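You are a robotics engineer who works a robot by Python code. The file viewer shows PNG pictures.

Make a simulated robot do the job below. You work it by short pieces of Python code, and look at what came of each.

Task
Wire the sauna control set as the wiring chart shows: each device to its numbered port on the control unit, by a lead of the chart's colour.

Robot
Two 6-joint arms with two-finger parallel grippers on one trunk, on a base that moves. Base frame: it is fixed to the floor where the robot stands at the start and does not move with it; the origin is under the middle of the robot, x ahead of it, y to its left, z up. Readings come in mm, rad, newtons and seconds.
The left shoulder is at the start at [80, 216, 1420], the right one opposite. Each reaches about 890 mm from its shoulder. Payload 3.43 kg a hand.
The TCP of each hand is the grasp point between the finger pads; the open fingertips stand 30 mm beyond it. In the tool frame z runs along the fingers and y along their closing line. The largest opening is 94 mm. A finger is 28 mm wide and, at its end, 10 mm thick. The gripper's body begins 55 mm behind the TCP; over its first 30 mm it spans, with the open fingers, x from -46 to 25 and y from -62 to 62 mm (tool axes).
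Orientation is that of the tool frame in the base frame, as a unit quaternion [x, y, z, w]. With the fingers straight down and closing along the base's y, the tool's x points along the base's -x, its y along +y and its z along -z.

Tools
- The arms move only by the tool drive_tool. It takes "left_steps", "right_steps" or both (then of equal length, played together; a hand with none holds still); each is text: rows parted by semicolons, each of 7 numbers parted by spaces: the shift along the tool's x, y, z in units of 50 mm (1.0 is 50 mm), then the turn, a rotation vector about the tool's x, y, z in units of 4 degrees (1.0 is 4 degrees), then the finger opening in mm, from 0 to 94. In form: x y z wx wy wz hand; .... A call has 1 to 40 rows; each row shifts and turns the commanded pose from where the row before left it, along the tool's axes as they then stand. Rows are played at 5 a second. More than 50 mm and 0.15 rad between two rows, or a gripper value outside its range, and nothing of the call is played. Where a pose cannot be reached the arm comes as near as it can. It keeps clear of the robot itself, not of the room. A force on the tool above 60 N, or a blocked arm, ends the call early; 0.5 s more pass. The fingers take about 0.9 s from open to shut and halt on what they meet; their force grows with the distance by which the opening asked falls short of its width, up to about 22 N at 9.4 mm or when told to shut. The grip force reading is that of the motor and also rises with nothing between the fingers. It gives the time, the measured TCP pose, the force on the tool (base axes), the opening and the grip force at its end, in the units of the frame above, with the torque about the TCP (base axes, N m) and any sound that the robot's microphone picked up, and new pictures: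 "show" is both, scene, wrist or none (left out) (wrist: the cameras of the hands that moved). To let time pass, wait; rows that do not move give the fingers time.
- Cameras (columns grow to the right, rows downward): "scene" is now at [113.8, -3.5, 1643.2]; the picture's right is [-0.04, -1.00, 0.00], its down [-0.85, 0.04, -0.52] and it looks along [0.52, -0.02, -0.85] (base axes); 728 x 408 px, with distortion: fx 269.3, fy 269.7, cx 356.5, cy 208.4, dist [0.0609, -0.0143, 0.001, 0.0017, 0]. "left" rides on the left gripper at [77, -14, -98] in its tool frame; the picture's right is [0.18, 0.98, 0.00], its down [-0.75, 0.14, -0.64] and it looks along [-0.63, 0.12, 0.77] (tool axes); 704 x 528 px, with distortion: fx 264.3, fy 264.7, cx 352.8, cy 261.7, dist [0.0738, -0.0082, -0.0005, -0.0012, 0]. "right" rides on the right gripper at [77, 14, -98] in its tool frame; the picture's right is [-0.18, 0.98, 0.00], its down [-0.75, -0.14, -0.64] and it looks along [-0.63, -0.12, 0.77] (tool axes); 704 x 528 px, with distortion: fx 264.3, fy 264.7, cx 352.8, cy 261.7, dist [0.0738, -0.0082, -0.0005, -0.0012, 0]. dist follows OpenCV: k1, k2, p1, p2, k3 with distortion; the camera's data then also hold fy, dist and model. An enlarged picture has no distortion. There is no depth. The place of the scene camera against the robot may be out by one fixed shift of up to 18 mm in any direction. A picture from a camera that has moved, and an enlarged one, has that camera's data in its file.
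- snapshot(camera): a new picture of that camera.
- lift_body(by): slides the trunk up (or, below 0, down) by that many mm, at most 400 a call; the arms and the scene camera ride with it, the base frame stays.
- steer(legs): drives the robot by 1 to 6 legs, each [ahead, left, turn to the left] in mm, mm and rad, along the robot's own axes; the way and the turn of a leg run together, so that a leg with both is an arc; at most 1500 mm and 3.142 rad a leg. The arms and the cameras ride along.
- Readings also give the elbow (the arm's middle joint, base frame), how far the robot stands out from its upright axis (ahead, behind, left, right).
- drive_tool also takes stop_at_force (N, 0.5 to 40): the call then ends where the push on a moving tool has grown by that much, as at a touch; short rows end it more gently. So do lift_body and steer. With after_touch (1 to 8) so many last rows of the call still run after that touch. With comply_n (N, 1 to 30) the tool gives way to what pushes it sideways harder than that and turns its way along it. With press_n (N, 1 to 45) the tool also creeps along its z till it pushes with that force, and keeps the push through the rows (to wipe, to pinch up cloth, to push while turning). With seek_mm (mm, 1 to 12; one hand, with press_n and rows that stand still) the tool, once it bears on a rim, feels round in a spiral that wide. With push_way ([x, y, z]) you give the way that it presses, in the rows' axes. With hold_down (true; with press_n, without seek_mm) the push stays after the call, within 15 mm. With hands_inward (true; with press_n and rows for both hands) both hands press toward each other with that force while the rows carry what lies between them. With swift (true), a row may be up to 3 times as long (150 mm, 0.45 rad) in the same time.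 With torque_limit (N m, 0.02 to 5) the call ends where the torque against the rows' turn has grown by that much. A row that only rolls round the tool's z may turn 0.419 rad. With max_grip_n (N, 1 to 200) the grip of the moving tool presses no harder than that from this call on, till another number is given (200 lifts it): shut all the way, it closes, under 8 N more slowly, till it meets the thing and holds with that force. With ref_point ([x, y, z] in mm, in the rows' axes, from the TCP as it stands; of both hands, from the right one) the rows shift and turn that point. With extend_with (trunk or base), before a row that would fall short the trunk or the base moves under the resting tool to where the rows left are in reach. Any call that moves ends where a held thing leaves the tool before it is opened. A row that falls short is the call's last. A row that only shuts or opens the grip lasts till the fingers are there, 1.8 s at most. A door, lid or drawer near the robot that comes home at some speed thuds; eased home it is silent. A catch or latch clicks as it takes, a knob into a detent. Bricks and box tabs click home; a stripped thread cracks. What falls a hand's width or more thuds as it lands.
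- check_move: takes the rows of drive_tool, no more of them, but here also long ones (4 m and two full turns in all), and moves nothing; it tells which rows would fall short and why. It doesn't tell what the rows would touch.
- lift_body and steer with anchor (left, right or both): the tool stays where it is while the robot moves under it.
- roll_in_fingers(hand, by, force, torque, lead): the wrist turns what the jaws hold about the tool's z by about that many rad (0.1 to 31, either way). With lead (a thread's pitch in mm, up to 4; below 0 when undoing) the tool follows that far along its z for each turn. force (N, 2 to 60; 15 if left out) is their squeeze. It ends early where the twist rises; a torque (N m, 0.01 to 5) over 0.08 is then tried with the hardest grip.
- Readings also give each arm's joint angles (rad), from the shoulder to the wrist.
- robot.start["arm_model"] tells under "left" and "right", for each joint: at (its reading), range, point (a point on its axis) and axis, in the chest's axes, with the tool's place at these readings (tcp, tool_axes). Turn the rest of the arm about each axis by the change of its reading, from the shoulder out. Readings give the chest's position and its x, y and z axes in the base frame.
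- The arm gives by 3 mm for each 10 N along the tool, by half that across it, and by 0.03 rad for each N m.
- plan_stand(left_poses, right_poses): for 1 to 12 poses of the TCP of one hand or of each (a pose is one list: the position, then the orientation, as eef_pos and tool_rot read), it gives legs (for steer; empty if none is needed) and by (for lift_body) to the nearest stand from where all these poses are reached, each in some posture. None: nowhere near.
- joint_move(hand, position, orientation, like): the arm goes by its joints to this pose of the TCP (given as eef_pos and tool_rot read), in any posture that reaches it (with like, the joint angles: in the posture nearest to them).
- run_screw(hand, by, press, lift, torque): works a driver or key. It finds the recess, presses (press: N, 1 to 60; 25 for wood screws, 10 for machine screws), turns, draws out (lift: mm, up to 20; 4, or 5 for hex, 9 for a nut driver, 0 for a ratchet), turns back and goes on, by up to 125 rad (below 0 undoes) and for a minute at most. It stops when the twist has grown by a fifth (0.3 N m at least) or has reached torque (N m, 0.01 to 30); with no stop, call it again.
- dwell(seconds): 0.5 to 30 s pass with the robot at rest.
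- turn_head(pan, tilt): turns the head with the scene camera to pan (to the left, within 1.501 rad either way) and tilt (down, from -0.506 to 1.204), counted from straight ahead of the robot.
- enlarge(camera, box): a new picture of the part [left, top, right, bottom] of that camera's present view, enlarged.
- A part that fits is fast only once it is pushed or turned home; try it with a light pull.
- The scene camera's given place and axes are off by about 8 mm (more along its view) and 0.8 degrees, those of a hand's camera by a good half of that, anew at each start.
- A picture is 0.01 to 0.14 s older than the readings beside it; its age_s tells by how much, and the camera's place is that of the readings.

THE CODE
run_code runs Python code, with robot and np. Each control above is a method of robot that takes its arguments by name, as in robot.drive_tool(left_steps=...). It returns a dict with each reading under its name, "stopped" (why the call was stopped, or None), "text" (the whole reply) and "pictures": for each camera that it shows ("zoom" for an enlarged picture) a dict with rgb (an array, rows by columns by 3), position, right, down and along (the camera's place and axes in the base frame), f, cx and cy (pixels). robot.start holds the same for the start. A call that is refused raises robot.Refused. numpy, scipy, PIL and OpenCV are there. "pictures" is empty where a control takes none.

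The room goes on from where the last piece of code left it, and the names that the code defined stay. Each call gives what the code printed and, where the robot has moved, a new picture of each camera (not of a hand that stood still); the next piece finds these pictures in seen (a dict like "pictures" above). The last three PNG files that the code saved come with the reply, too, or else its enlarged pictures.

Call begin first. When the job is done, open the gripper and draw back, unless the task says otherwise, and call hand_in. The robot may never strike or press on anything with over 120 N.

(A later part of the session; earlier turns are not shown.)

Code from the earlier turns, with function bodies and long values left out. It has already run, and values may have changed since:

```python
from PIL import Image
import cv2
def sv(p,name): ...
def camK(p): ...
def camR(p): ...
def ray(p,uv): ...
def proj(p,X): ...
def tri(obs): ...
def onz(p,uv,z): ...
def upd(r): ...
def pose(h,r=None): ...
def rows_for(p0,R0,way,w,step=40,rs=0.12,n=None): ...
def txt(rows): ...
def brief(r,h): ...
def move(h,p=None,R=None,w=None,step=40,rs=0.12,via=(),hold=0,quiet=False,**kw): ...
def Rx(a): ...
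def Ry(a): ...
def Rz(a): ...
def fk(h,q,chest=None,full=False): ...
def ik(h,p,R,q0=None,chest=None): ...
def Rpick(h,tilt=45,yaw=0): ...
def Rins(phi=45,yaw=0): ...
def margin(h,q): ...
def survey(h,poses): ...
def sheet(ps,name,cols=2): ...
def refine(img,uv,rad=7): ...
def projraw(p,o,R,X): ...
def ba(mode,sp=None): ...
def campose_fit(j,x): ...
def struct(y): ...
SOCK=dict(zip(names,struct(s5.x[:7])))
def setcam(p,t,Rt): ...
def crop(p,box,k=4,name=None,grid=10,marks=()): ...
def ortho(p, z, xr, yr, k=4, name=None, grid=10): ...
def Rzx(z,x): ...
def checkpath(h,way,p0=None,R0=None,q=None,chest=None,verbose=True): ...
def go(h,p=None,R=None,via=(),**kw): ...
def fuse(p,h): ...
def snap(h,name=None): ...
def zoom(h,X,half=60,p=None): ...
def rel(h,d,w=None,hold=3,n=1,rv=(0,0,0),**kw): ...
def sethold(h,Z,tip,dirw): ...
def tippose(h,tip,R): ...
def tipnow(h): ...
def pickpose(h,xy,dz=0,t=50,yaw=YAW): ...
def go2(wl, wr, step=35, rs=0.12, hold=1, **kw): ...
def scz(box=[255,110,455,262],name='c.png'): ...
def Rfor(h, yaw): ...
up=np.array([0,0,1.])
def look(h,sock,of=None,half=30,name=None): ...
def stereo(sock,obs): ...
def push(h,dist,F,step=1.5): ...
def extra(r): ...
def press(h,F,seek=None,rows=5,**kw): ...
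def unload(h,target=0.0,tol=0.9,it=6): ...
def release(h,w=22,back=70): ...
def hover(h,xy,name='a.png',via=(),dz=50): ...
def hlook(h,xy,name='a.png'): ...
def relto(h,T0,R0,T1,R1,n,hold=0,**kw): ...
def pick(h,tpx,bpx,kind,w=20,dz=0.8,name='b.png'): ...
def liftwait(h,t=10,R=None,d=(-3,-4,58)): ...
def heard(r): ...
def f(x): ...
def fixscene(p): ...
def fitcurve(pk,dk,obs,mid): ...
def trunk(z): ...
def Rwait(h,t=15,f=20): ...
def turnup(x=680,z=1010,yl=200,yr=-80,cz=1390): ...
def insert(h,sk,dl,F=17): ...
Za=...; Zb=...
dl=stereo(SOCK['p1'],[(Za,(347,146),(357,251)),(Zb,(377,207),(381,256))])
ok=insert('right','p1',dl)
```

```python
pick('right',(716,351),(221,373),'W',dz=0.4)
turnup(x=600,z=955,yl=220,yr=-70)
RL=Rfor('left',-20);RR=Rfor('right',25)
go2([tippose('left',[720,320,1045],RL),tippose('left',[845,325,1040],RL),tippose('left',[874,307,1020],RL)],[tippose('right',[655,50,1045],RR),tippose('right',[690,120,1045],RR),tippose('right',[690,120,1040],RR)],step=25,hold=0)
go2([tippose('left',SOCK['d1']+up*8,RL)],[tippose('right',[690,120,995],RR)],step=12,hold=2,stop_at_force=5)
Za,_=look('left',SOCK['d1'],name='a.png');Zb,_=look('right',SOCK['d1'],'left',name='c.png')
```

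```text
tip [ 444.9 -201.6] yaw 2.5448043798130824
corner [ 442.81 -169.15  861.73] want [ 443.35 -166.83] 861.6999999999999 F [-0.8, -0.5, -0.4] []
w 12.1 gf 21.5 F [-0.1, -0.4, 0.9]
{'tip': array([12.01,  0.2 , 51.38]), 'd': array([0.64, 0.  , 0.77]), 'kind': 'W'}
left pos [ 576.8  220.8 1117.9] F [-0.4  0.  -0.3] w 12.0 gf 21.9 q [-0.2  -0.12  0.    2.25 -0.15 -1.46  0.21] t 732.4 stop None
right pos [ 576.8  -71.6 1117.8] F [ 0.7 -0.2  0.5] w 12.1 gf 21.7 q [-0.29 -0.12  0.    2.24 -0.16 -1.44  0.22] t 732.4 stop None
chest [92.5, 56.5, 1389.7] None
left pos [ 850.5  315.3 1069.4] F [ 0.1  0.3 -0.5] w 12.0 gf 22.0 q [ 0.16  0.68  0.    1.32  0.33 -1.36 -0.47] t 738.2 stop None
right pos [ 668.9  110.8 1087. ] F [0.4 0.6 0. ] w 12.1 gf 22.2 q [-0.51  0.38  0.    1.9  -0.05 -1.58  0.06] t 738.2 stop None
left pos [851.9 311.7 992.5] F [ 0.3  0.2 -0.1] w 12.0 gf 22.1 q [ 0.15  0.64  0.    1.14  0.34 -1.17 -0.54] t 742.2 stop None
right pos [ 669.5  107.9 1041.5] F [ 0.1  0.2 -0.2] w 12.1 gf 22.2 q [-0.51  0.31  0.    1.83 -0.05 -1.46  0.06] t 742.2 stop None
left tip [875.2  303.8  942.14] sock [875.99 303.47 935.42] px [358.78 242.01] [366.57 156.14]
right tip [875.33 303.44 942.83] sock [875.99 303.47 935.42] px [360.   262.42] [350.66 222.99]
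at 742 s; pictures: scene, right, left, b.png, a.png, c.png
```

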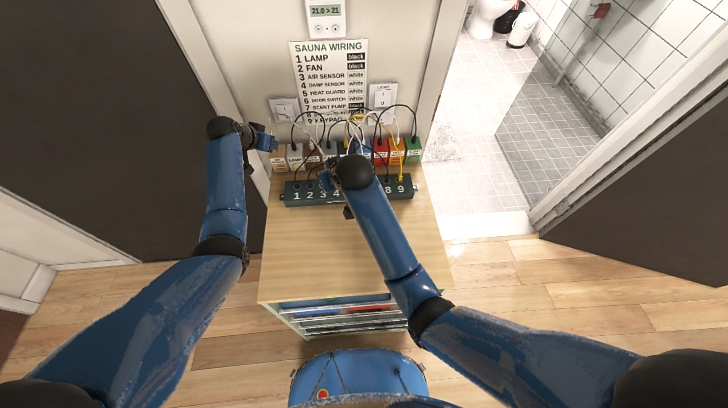

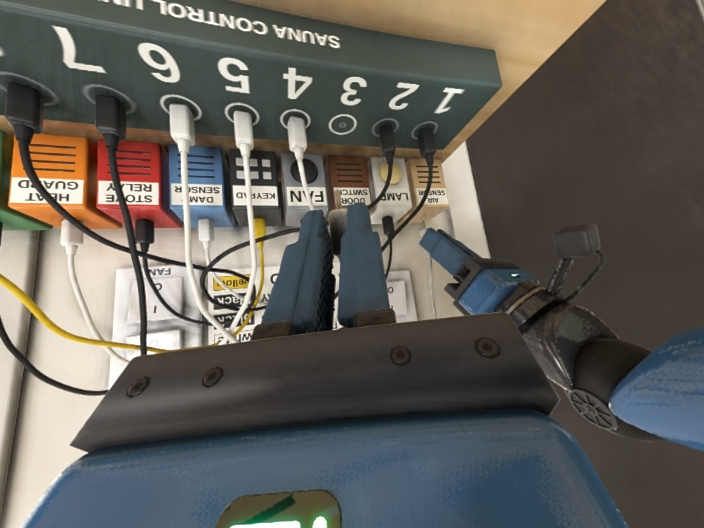

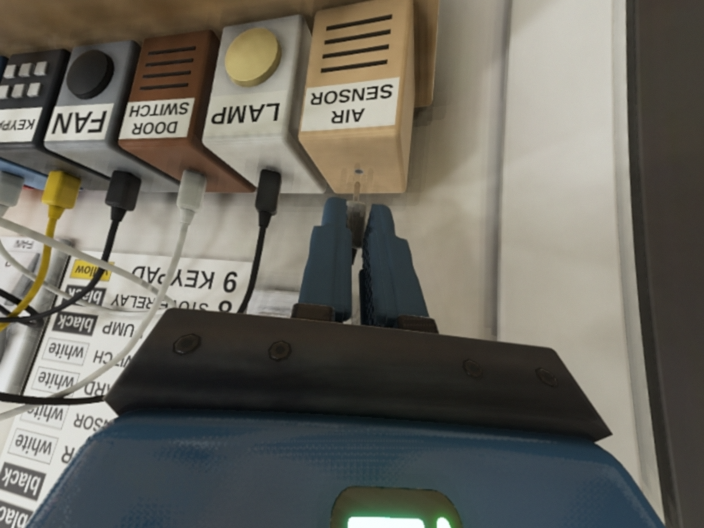

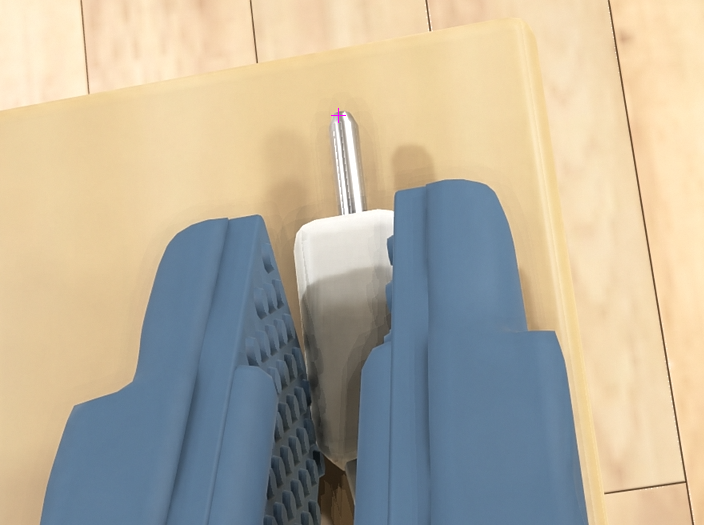

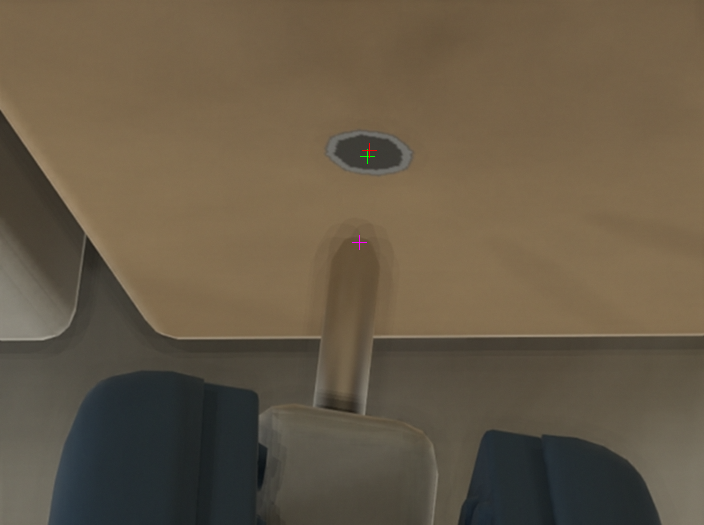

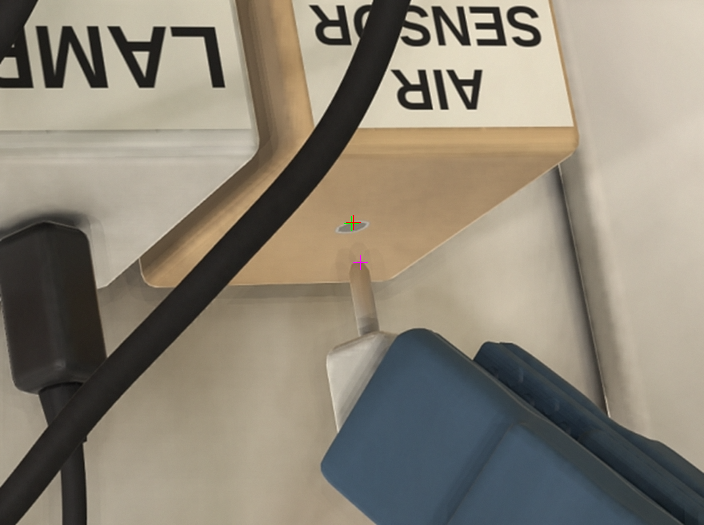

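```python
dl=stereo(SOCK['d1'],[(Za,(369,153),(357,237)),(Zb,(351,228),(358,262))])
ok=insert('left','d1',dl)
if ok:
    release('left',back=110)
    sv(zoom('left',SOCK['d1']+up*12,40),'c.png')
    go('left',[650,340,1020],Rins(35,-55),via=[([720,380,1070],Rins(38,-35))],w=80,quiet=True)
    RR=Rfor('right',3)
    p,R=tippose('right',SOCK['p3']+up*8,RR)
    go('right',p,R,via=[(p+[-30,0,55],R),(p+[0,0,22],R)],step=20,hold=2)
    Za,_=look('right',SOCK['p3'],name='a.png');Zb,_=look('left',SOCK['p3'],'right',name='b.png')
else:
    Za,_=look('left',SOCK['d1'],name='a.png');Zb,_=look('right',SOCK['d1'],'left',name='c.png')
```

```text
tip-sock [-0.34 -0.08  6.34] res [ 0.01 -0.08 -0.03  0.21]
tip [876.32 304.79 929.45] F [-1.3, 0.5, 3.1] w 12.0 t 744.9 []
depth 7.042471610427924
tip [876.06 305.06 925.53] F [-1.8, 0.2, 10.9] w 12.0 t 746.7 []
depth 10.961780426147584
tip [874.56 303.19 921.24] F [-3.7, -0.4, 16.7] w 12.0 t 748.5 ['heard: snap']
depth 15.252964453970549
depth 15.252964453970549 of 14 snap True
unloaded F [1.2, 0.5, 2.4] tip [874.82 302.36 922.47] []
open F [0.4, -0.2, -0.2] 22.1 []
back F [0.5, 0.3, -0.1] []
right pos [730.5 150.7 952. ] F [ 0.  -0.5 -0.4] w 12.1 gf 21.1 q [-0.61  0.49  0.    1.26 -0.38 -1.16  0.61] t 760.7 stop None
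   err [-0.23  1.6   0.5 ] [ 0.1  -0.13  0.08]
right tip [753.8  152.26 904.81] sock [754.5  150.55 896.42] px [364.27 252.58] [327.21 146.76]
left tip [754.38 152.26 904.98] sock [754.5  150.55 896.42] px [356.74 262.9 ] [357.33 215.17]
at 761 s; pictures: scene, right, left, c.png, a.png, b.png
```

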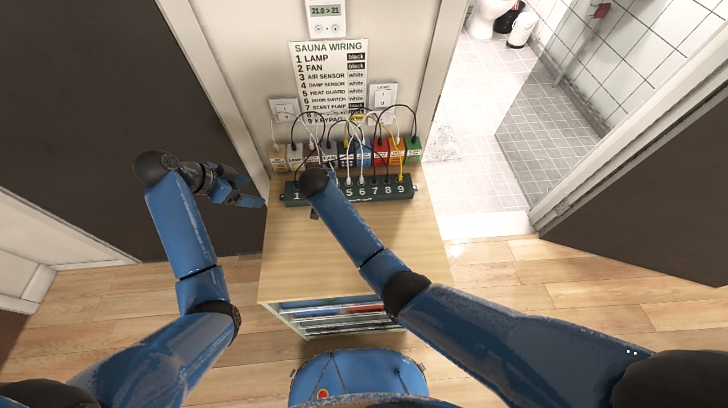

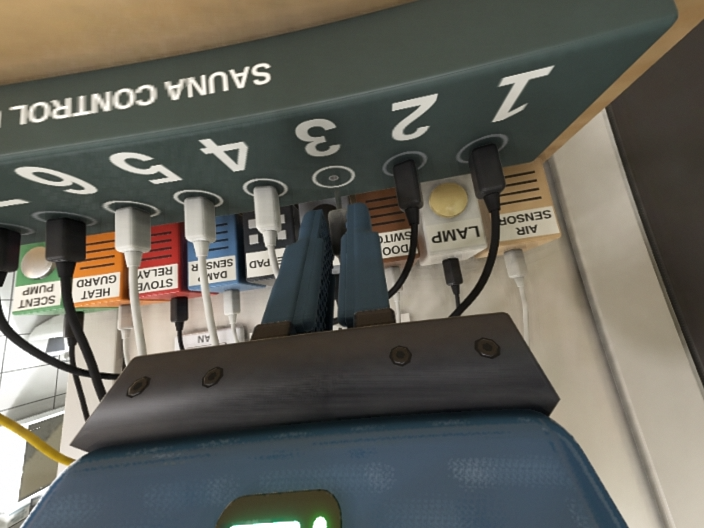

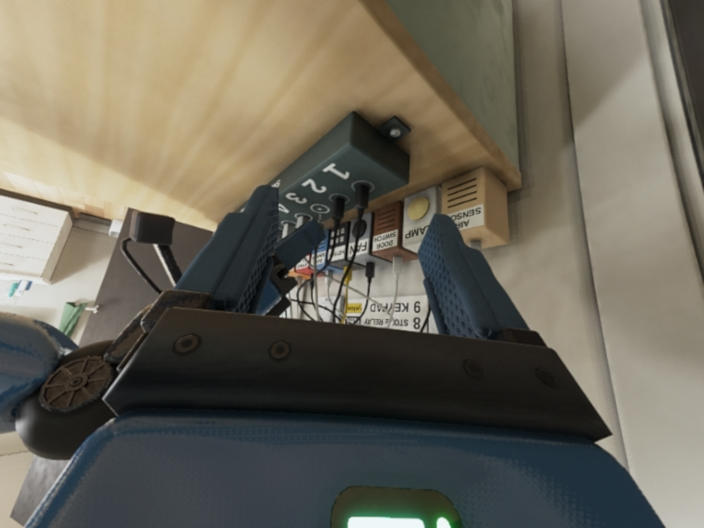

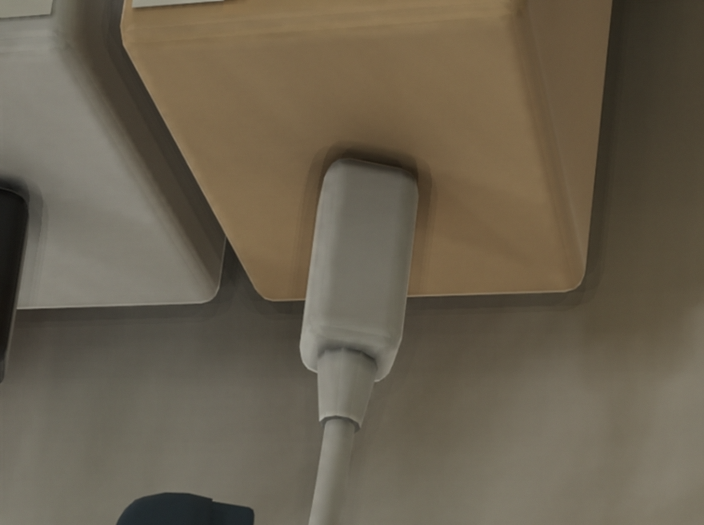

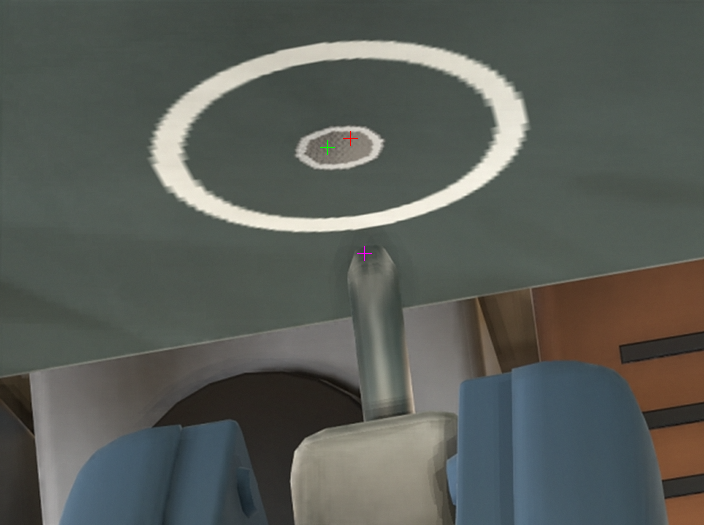

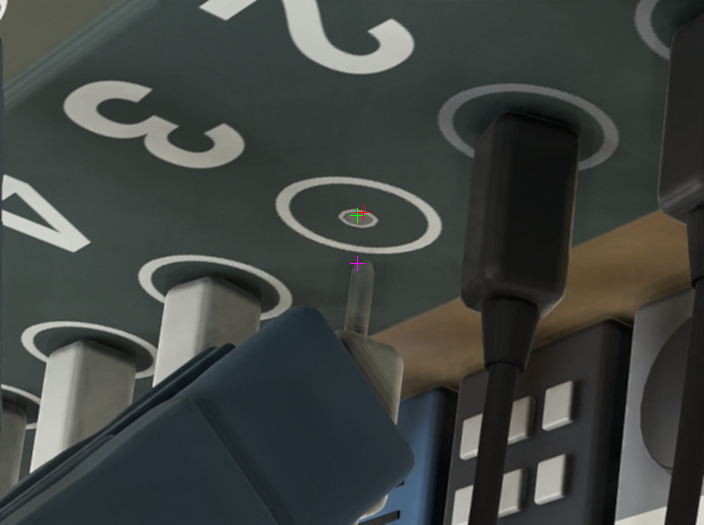

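```python
dl=stereo(SOCK['p3'],[(Za,(340,148),(370,244)),(Zb,(358,218),(363,260))])
ok=insert('right','p3',dl)
if ok:
    release('right',w=20);sv(zoom('right',SOCK['p3']+up*12,40),'b.png')
    go('right',[590,-190,1010],Rins(38,10),via=[([620,110,1015],Rins(40,5))],quiet=True,w=94)
    go('left',[590,310,1010],Rins(38,-10),quiet=True,w=94)
    scz([255,80,455,232])
```

```text
tip-sock [1.09 1.15 6.77] res [-0.03  0.5  -0.09 -1.14]
tip [752.97 150.17 891.72] F [-3.0, -0.9, 3.7] w 12.1 t 763.6 []
depth 6.481670706035857
tip [754.08 151.15 888.49] F [-3.1, -1.2, 11.1] w 12.1 t 765.4 []
depth 9.719385903078091
tip [753.07 150.87 884.64] F [-4.2, -3.6, 17.1] w 12.1 t 767.2 ['heard: snap']
depth 13.56418791981855
depth 13.56418791981855 of 14 snap True
unloaded F [0.2, 0.1, 2.8] tip [752.39 150.57 885.09] []
open F [-0.2, 0.2, 0.1] 19.9 []
back F [-0.4, 0.9, 0.1] []
at 780 s; pictures: scene, right, left, b.png, c.png
```

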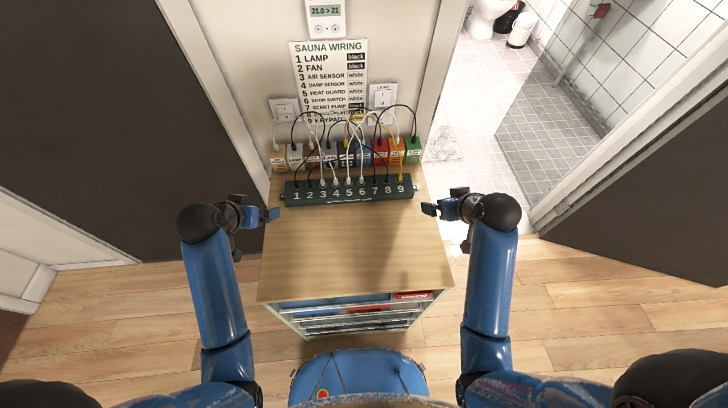

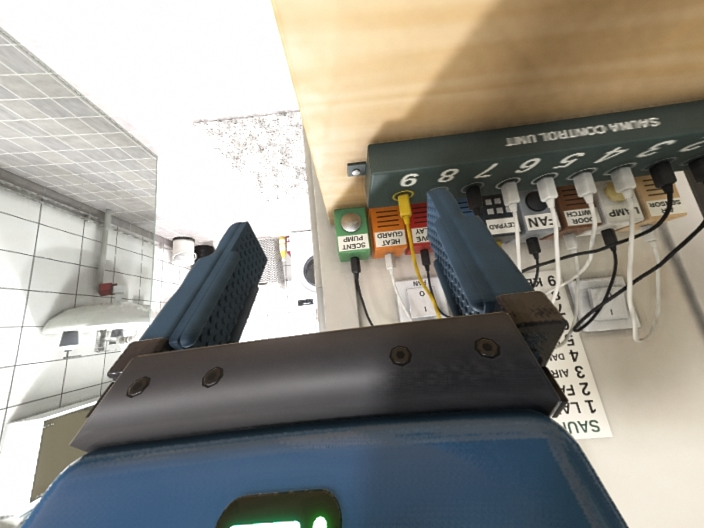

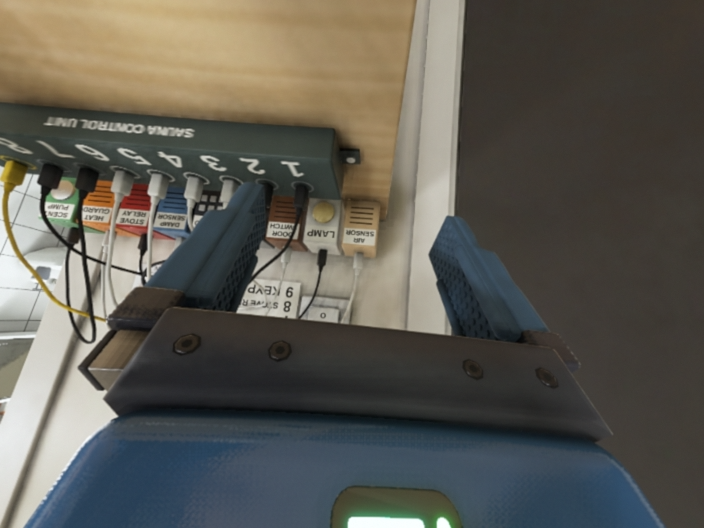

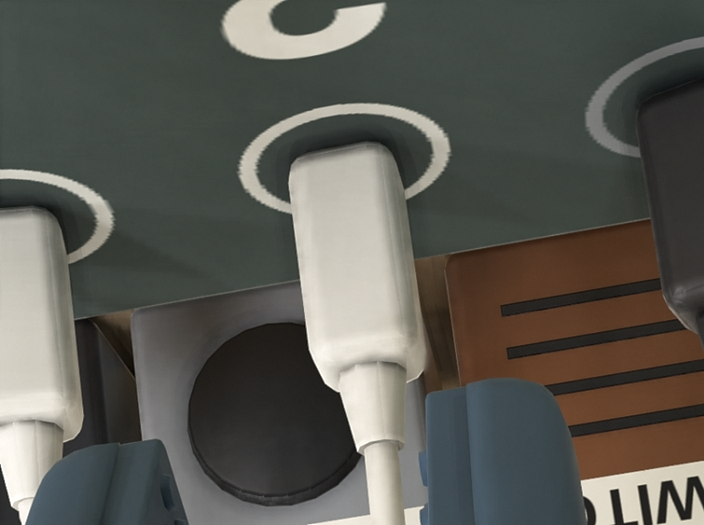

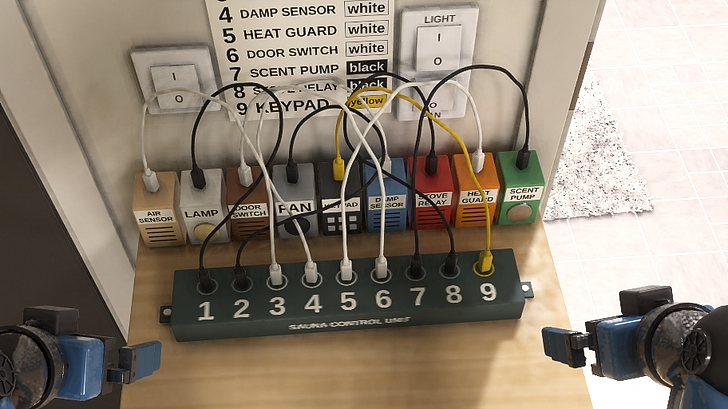

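```python
def tiles(h,keys):
    P=snap(h);out=[]
    for k in keys:
        X=SOCK[k]+up*10;dist=np.linalg.norm(X-P['position']);Z=zoom(h,X,int(max(22,264*24/dist)),P)
        im=cv2.resize(Z['rgb'][::-1,::-1].copy(),(352,264),interpolation=cv2.INTER_AREA);cv2.putText(im,k,(5,22),0,.8,(255,0,255),2);out.append(im)
    return out
T={}
go('left',[660,190,975],Rins(40,0),quiet=True,hold=1)
for k,im in zip(['p1','p2','p3','p4','d1','d2','d3','d4'],tiles('left',['p1','p2','p3','p4','d1','d2','d3','d4'])): T[k]=im
go('left',[590,310,1010],Rins(38,-10),quiet=True)
go('right',[660,-20,975],Rins(40,0),quiet=True,hold=1)
ks=['p5','p6','p7','p8','p9','d5','d6','d7','d8','d9']
for k,im in zip(ks,tiles('right',ks)): T[k]=im
go('right',[590,-190,1010],Rins(38,10),quiet=True)
sheet([T['p%d'%i] for i in range(1,10)],'a.png',3);sheet([T['d%d'%i] for i in range(1,10)],'b.png',3)
```

```text
at 786 s; pictures: scene, a.png, b.png
```

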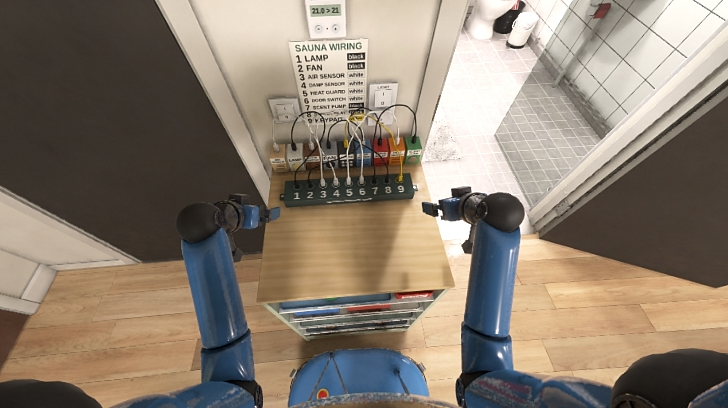

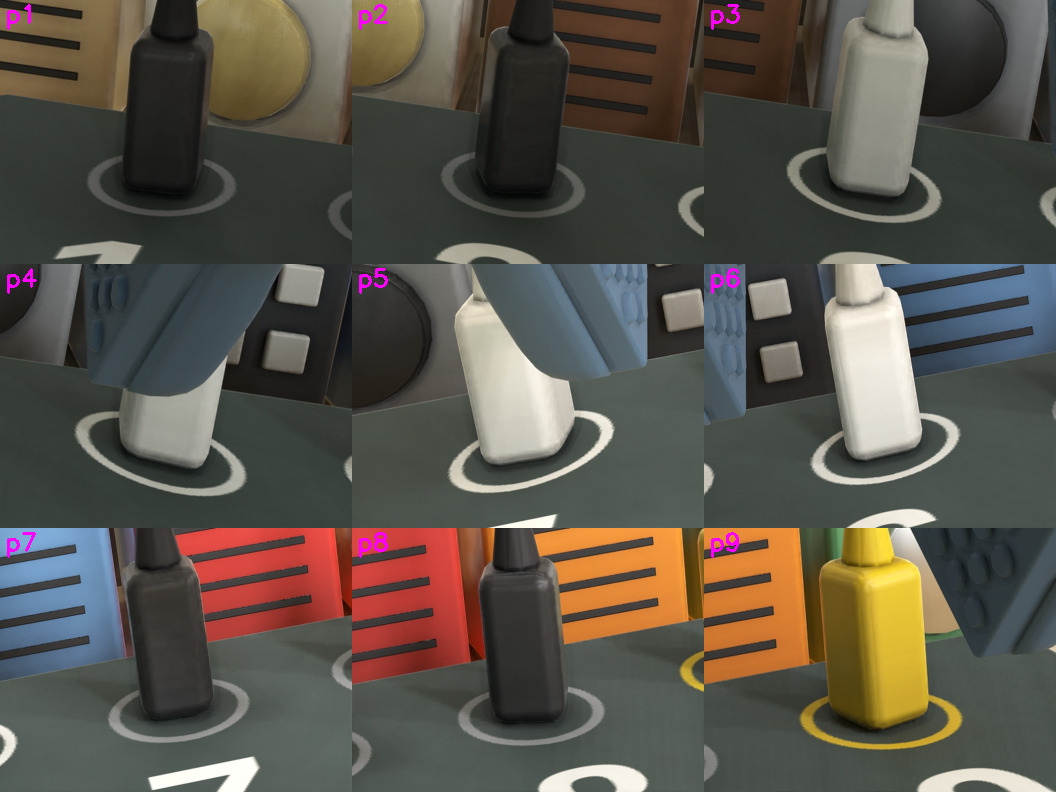

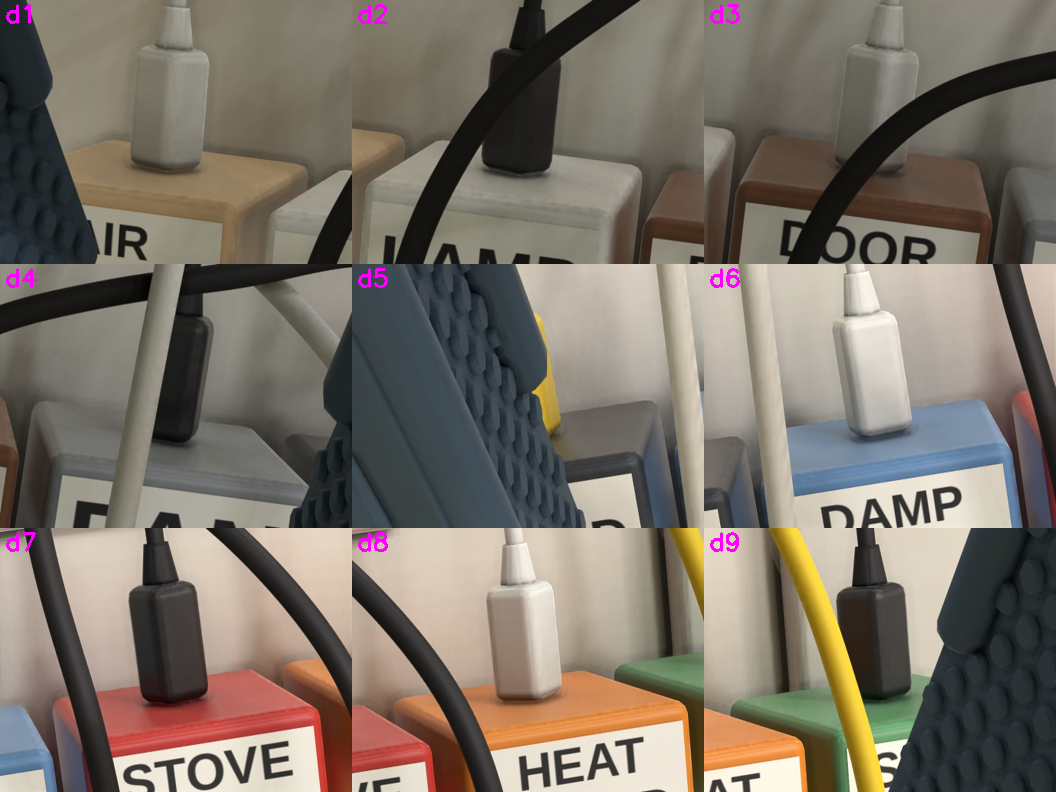

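```python
go('right',[650,60,985],Rins(40,0),quiet=True,hold=1)
Image.fromarray(cv2.resize(tiles('right',['d5'])[0],None,fx=2,fy=2)).save('a.png')
go('right',[560,-220,1030],Rins(38,5),quiet=True)
go('left',[560,330,1030],Rins(38,-5),quiet=True)
r=upd(robot.dwell(seconds=3));print(extra(r),r['left_width'],r['right_width'])
scz([250,35,440,125],'b.png');scz([262,95,432,210],'c.png')
```

```text
[] 93.7 93.9
at 795 s; pictures: scene, right, left, a.png, b.png, c.png
```

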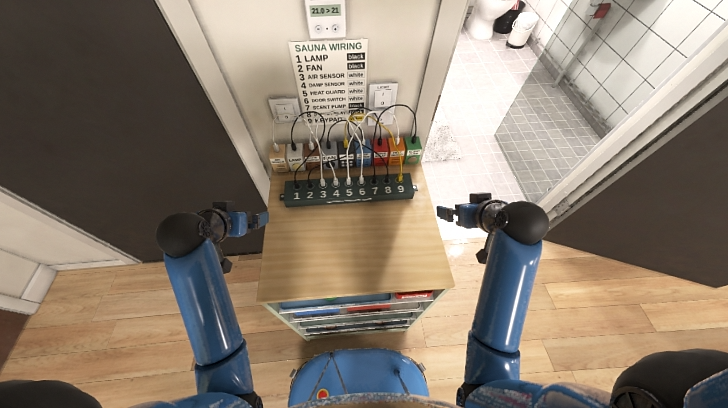

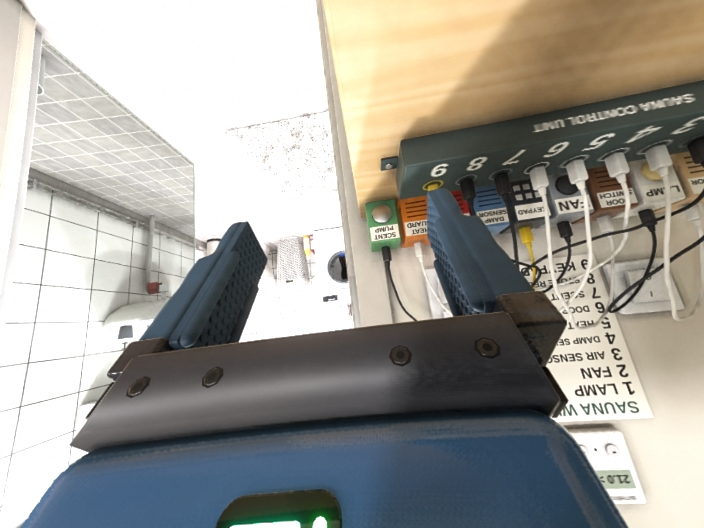

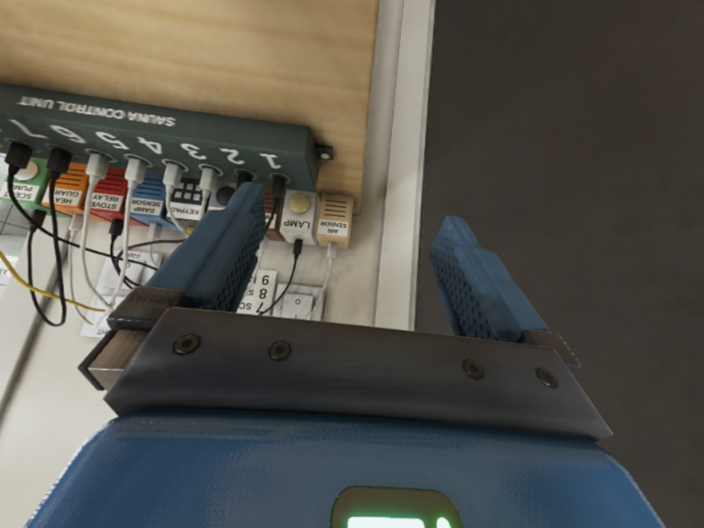

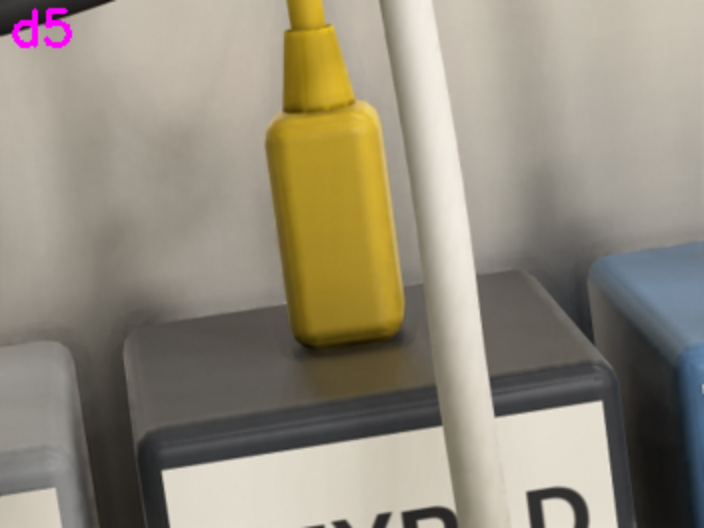

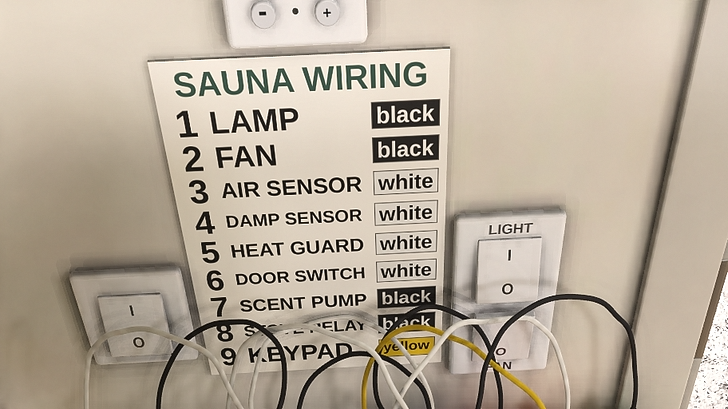

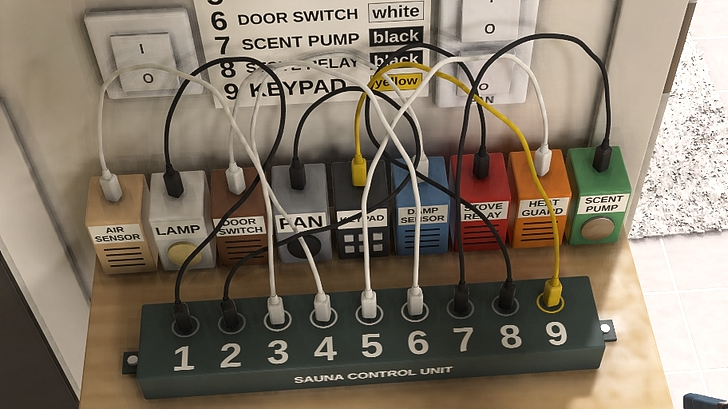

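Request:
hand_in()

```text
Handed in.
```

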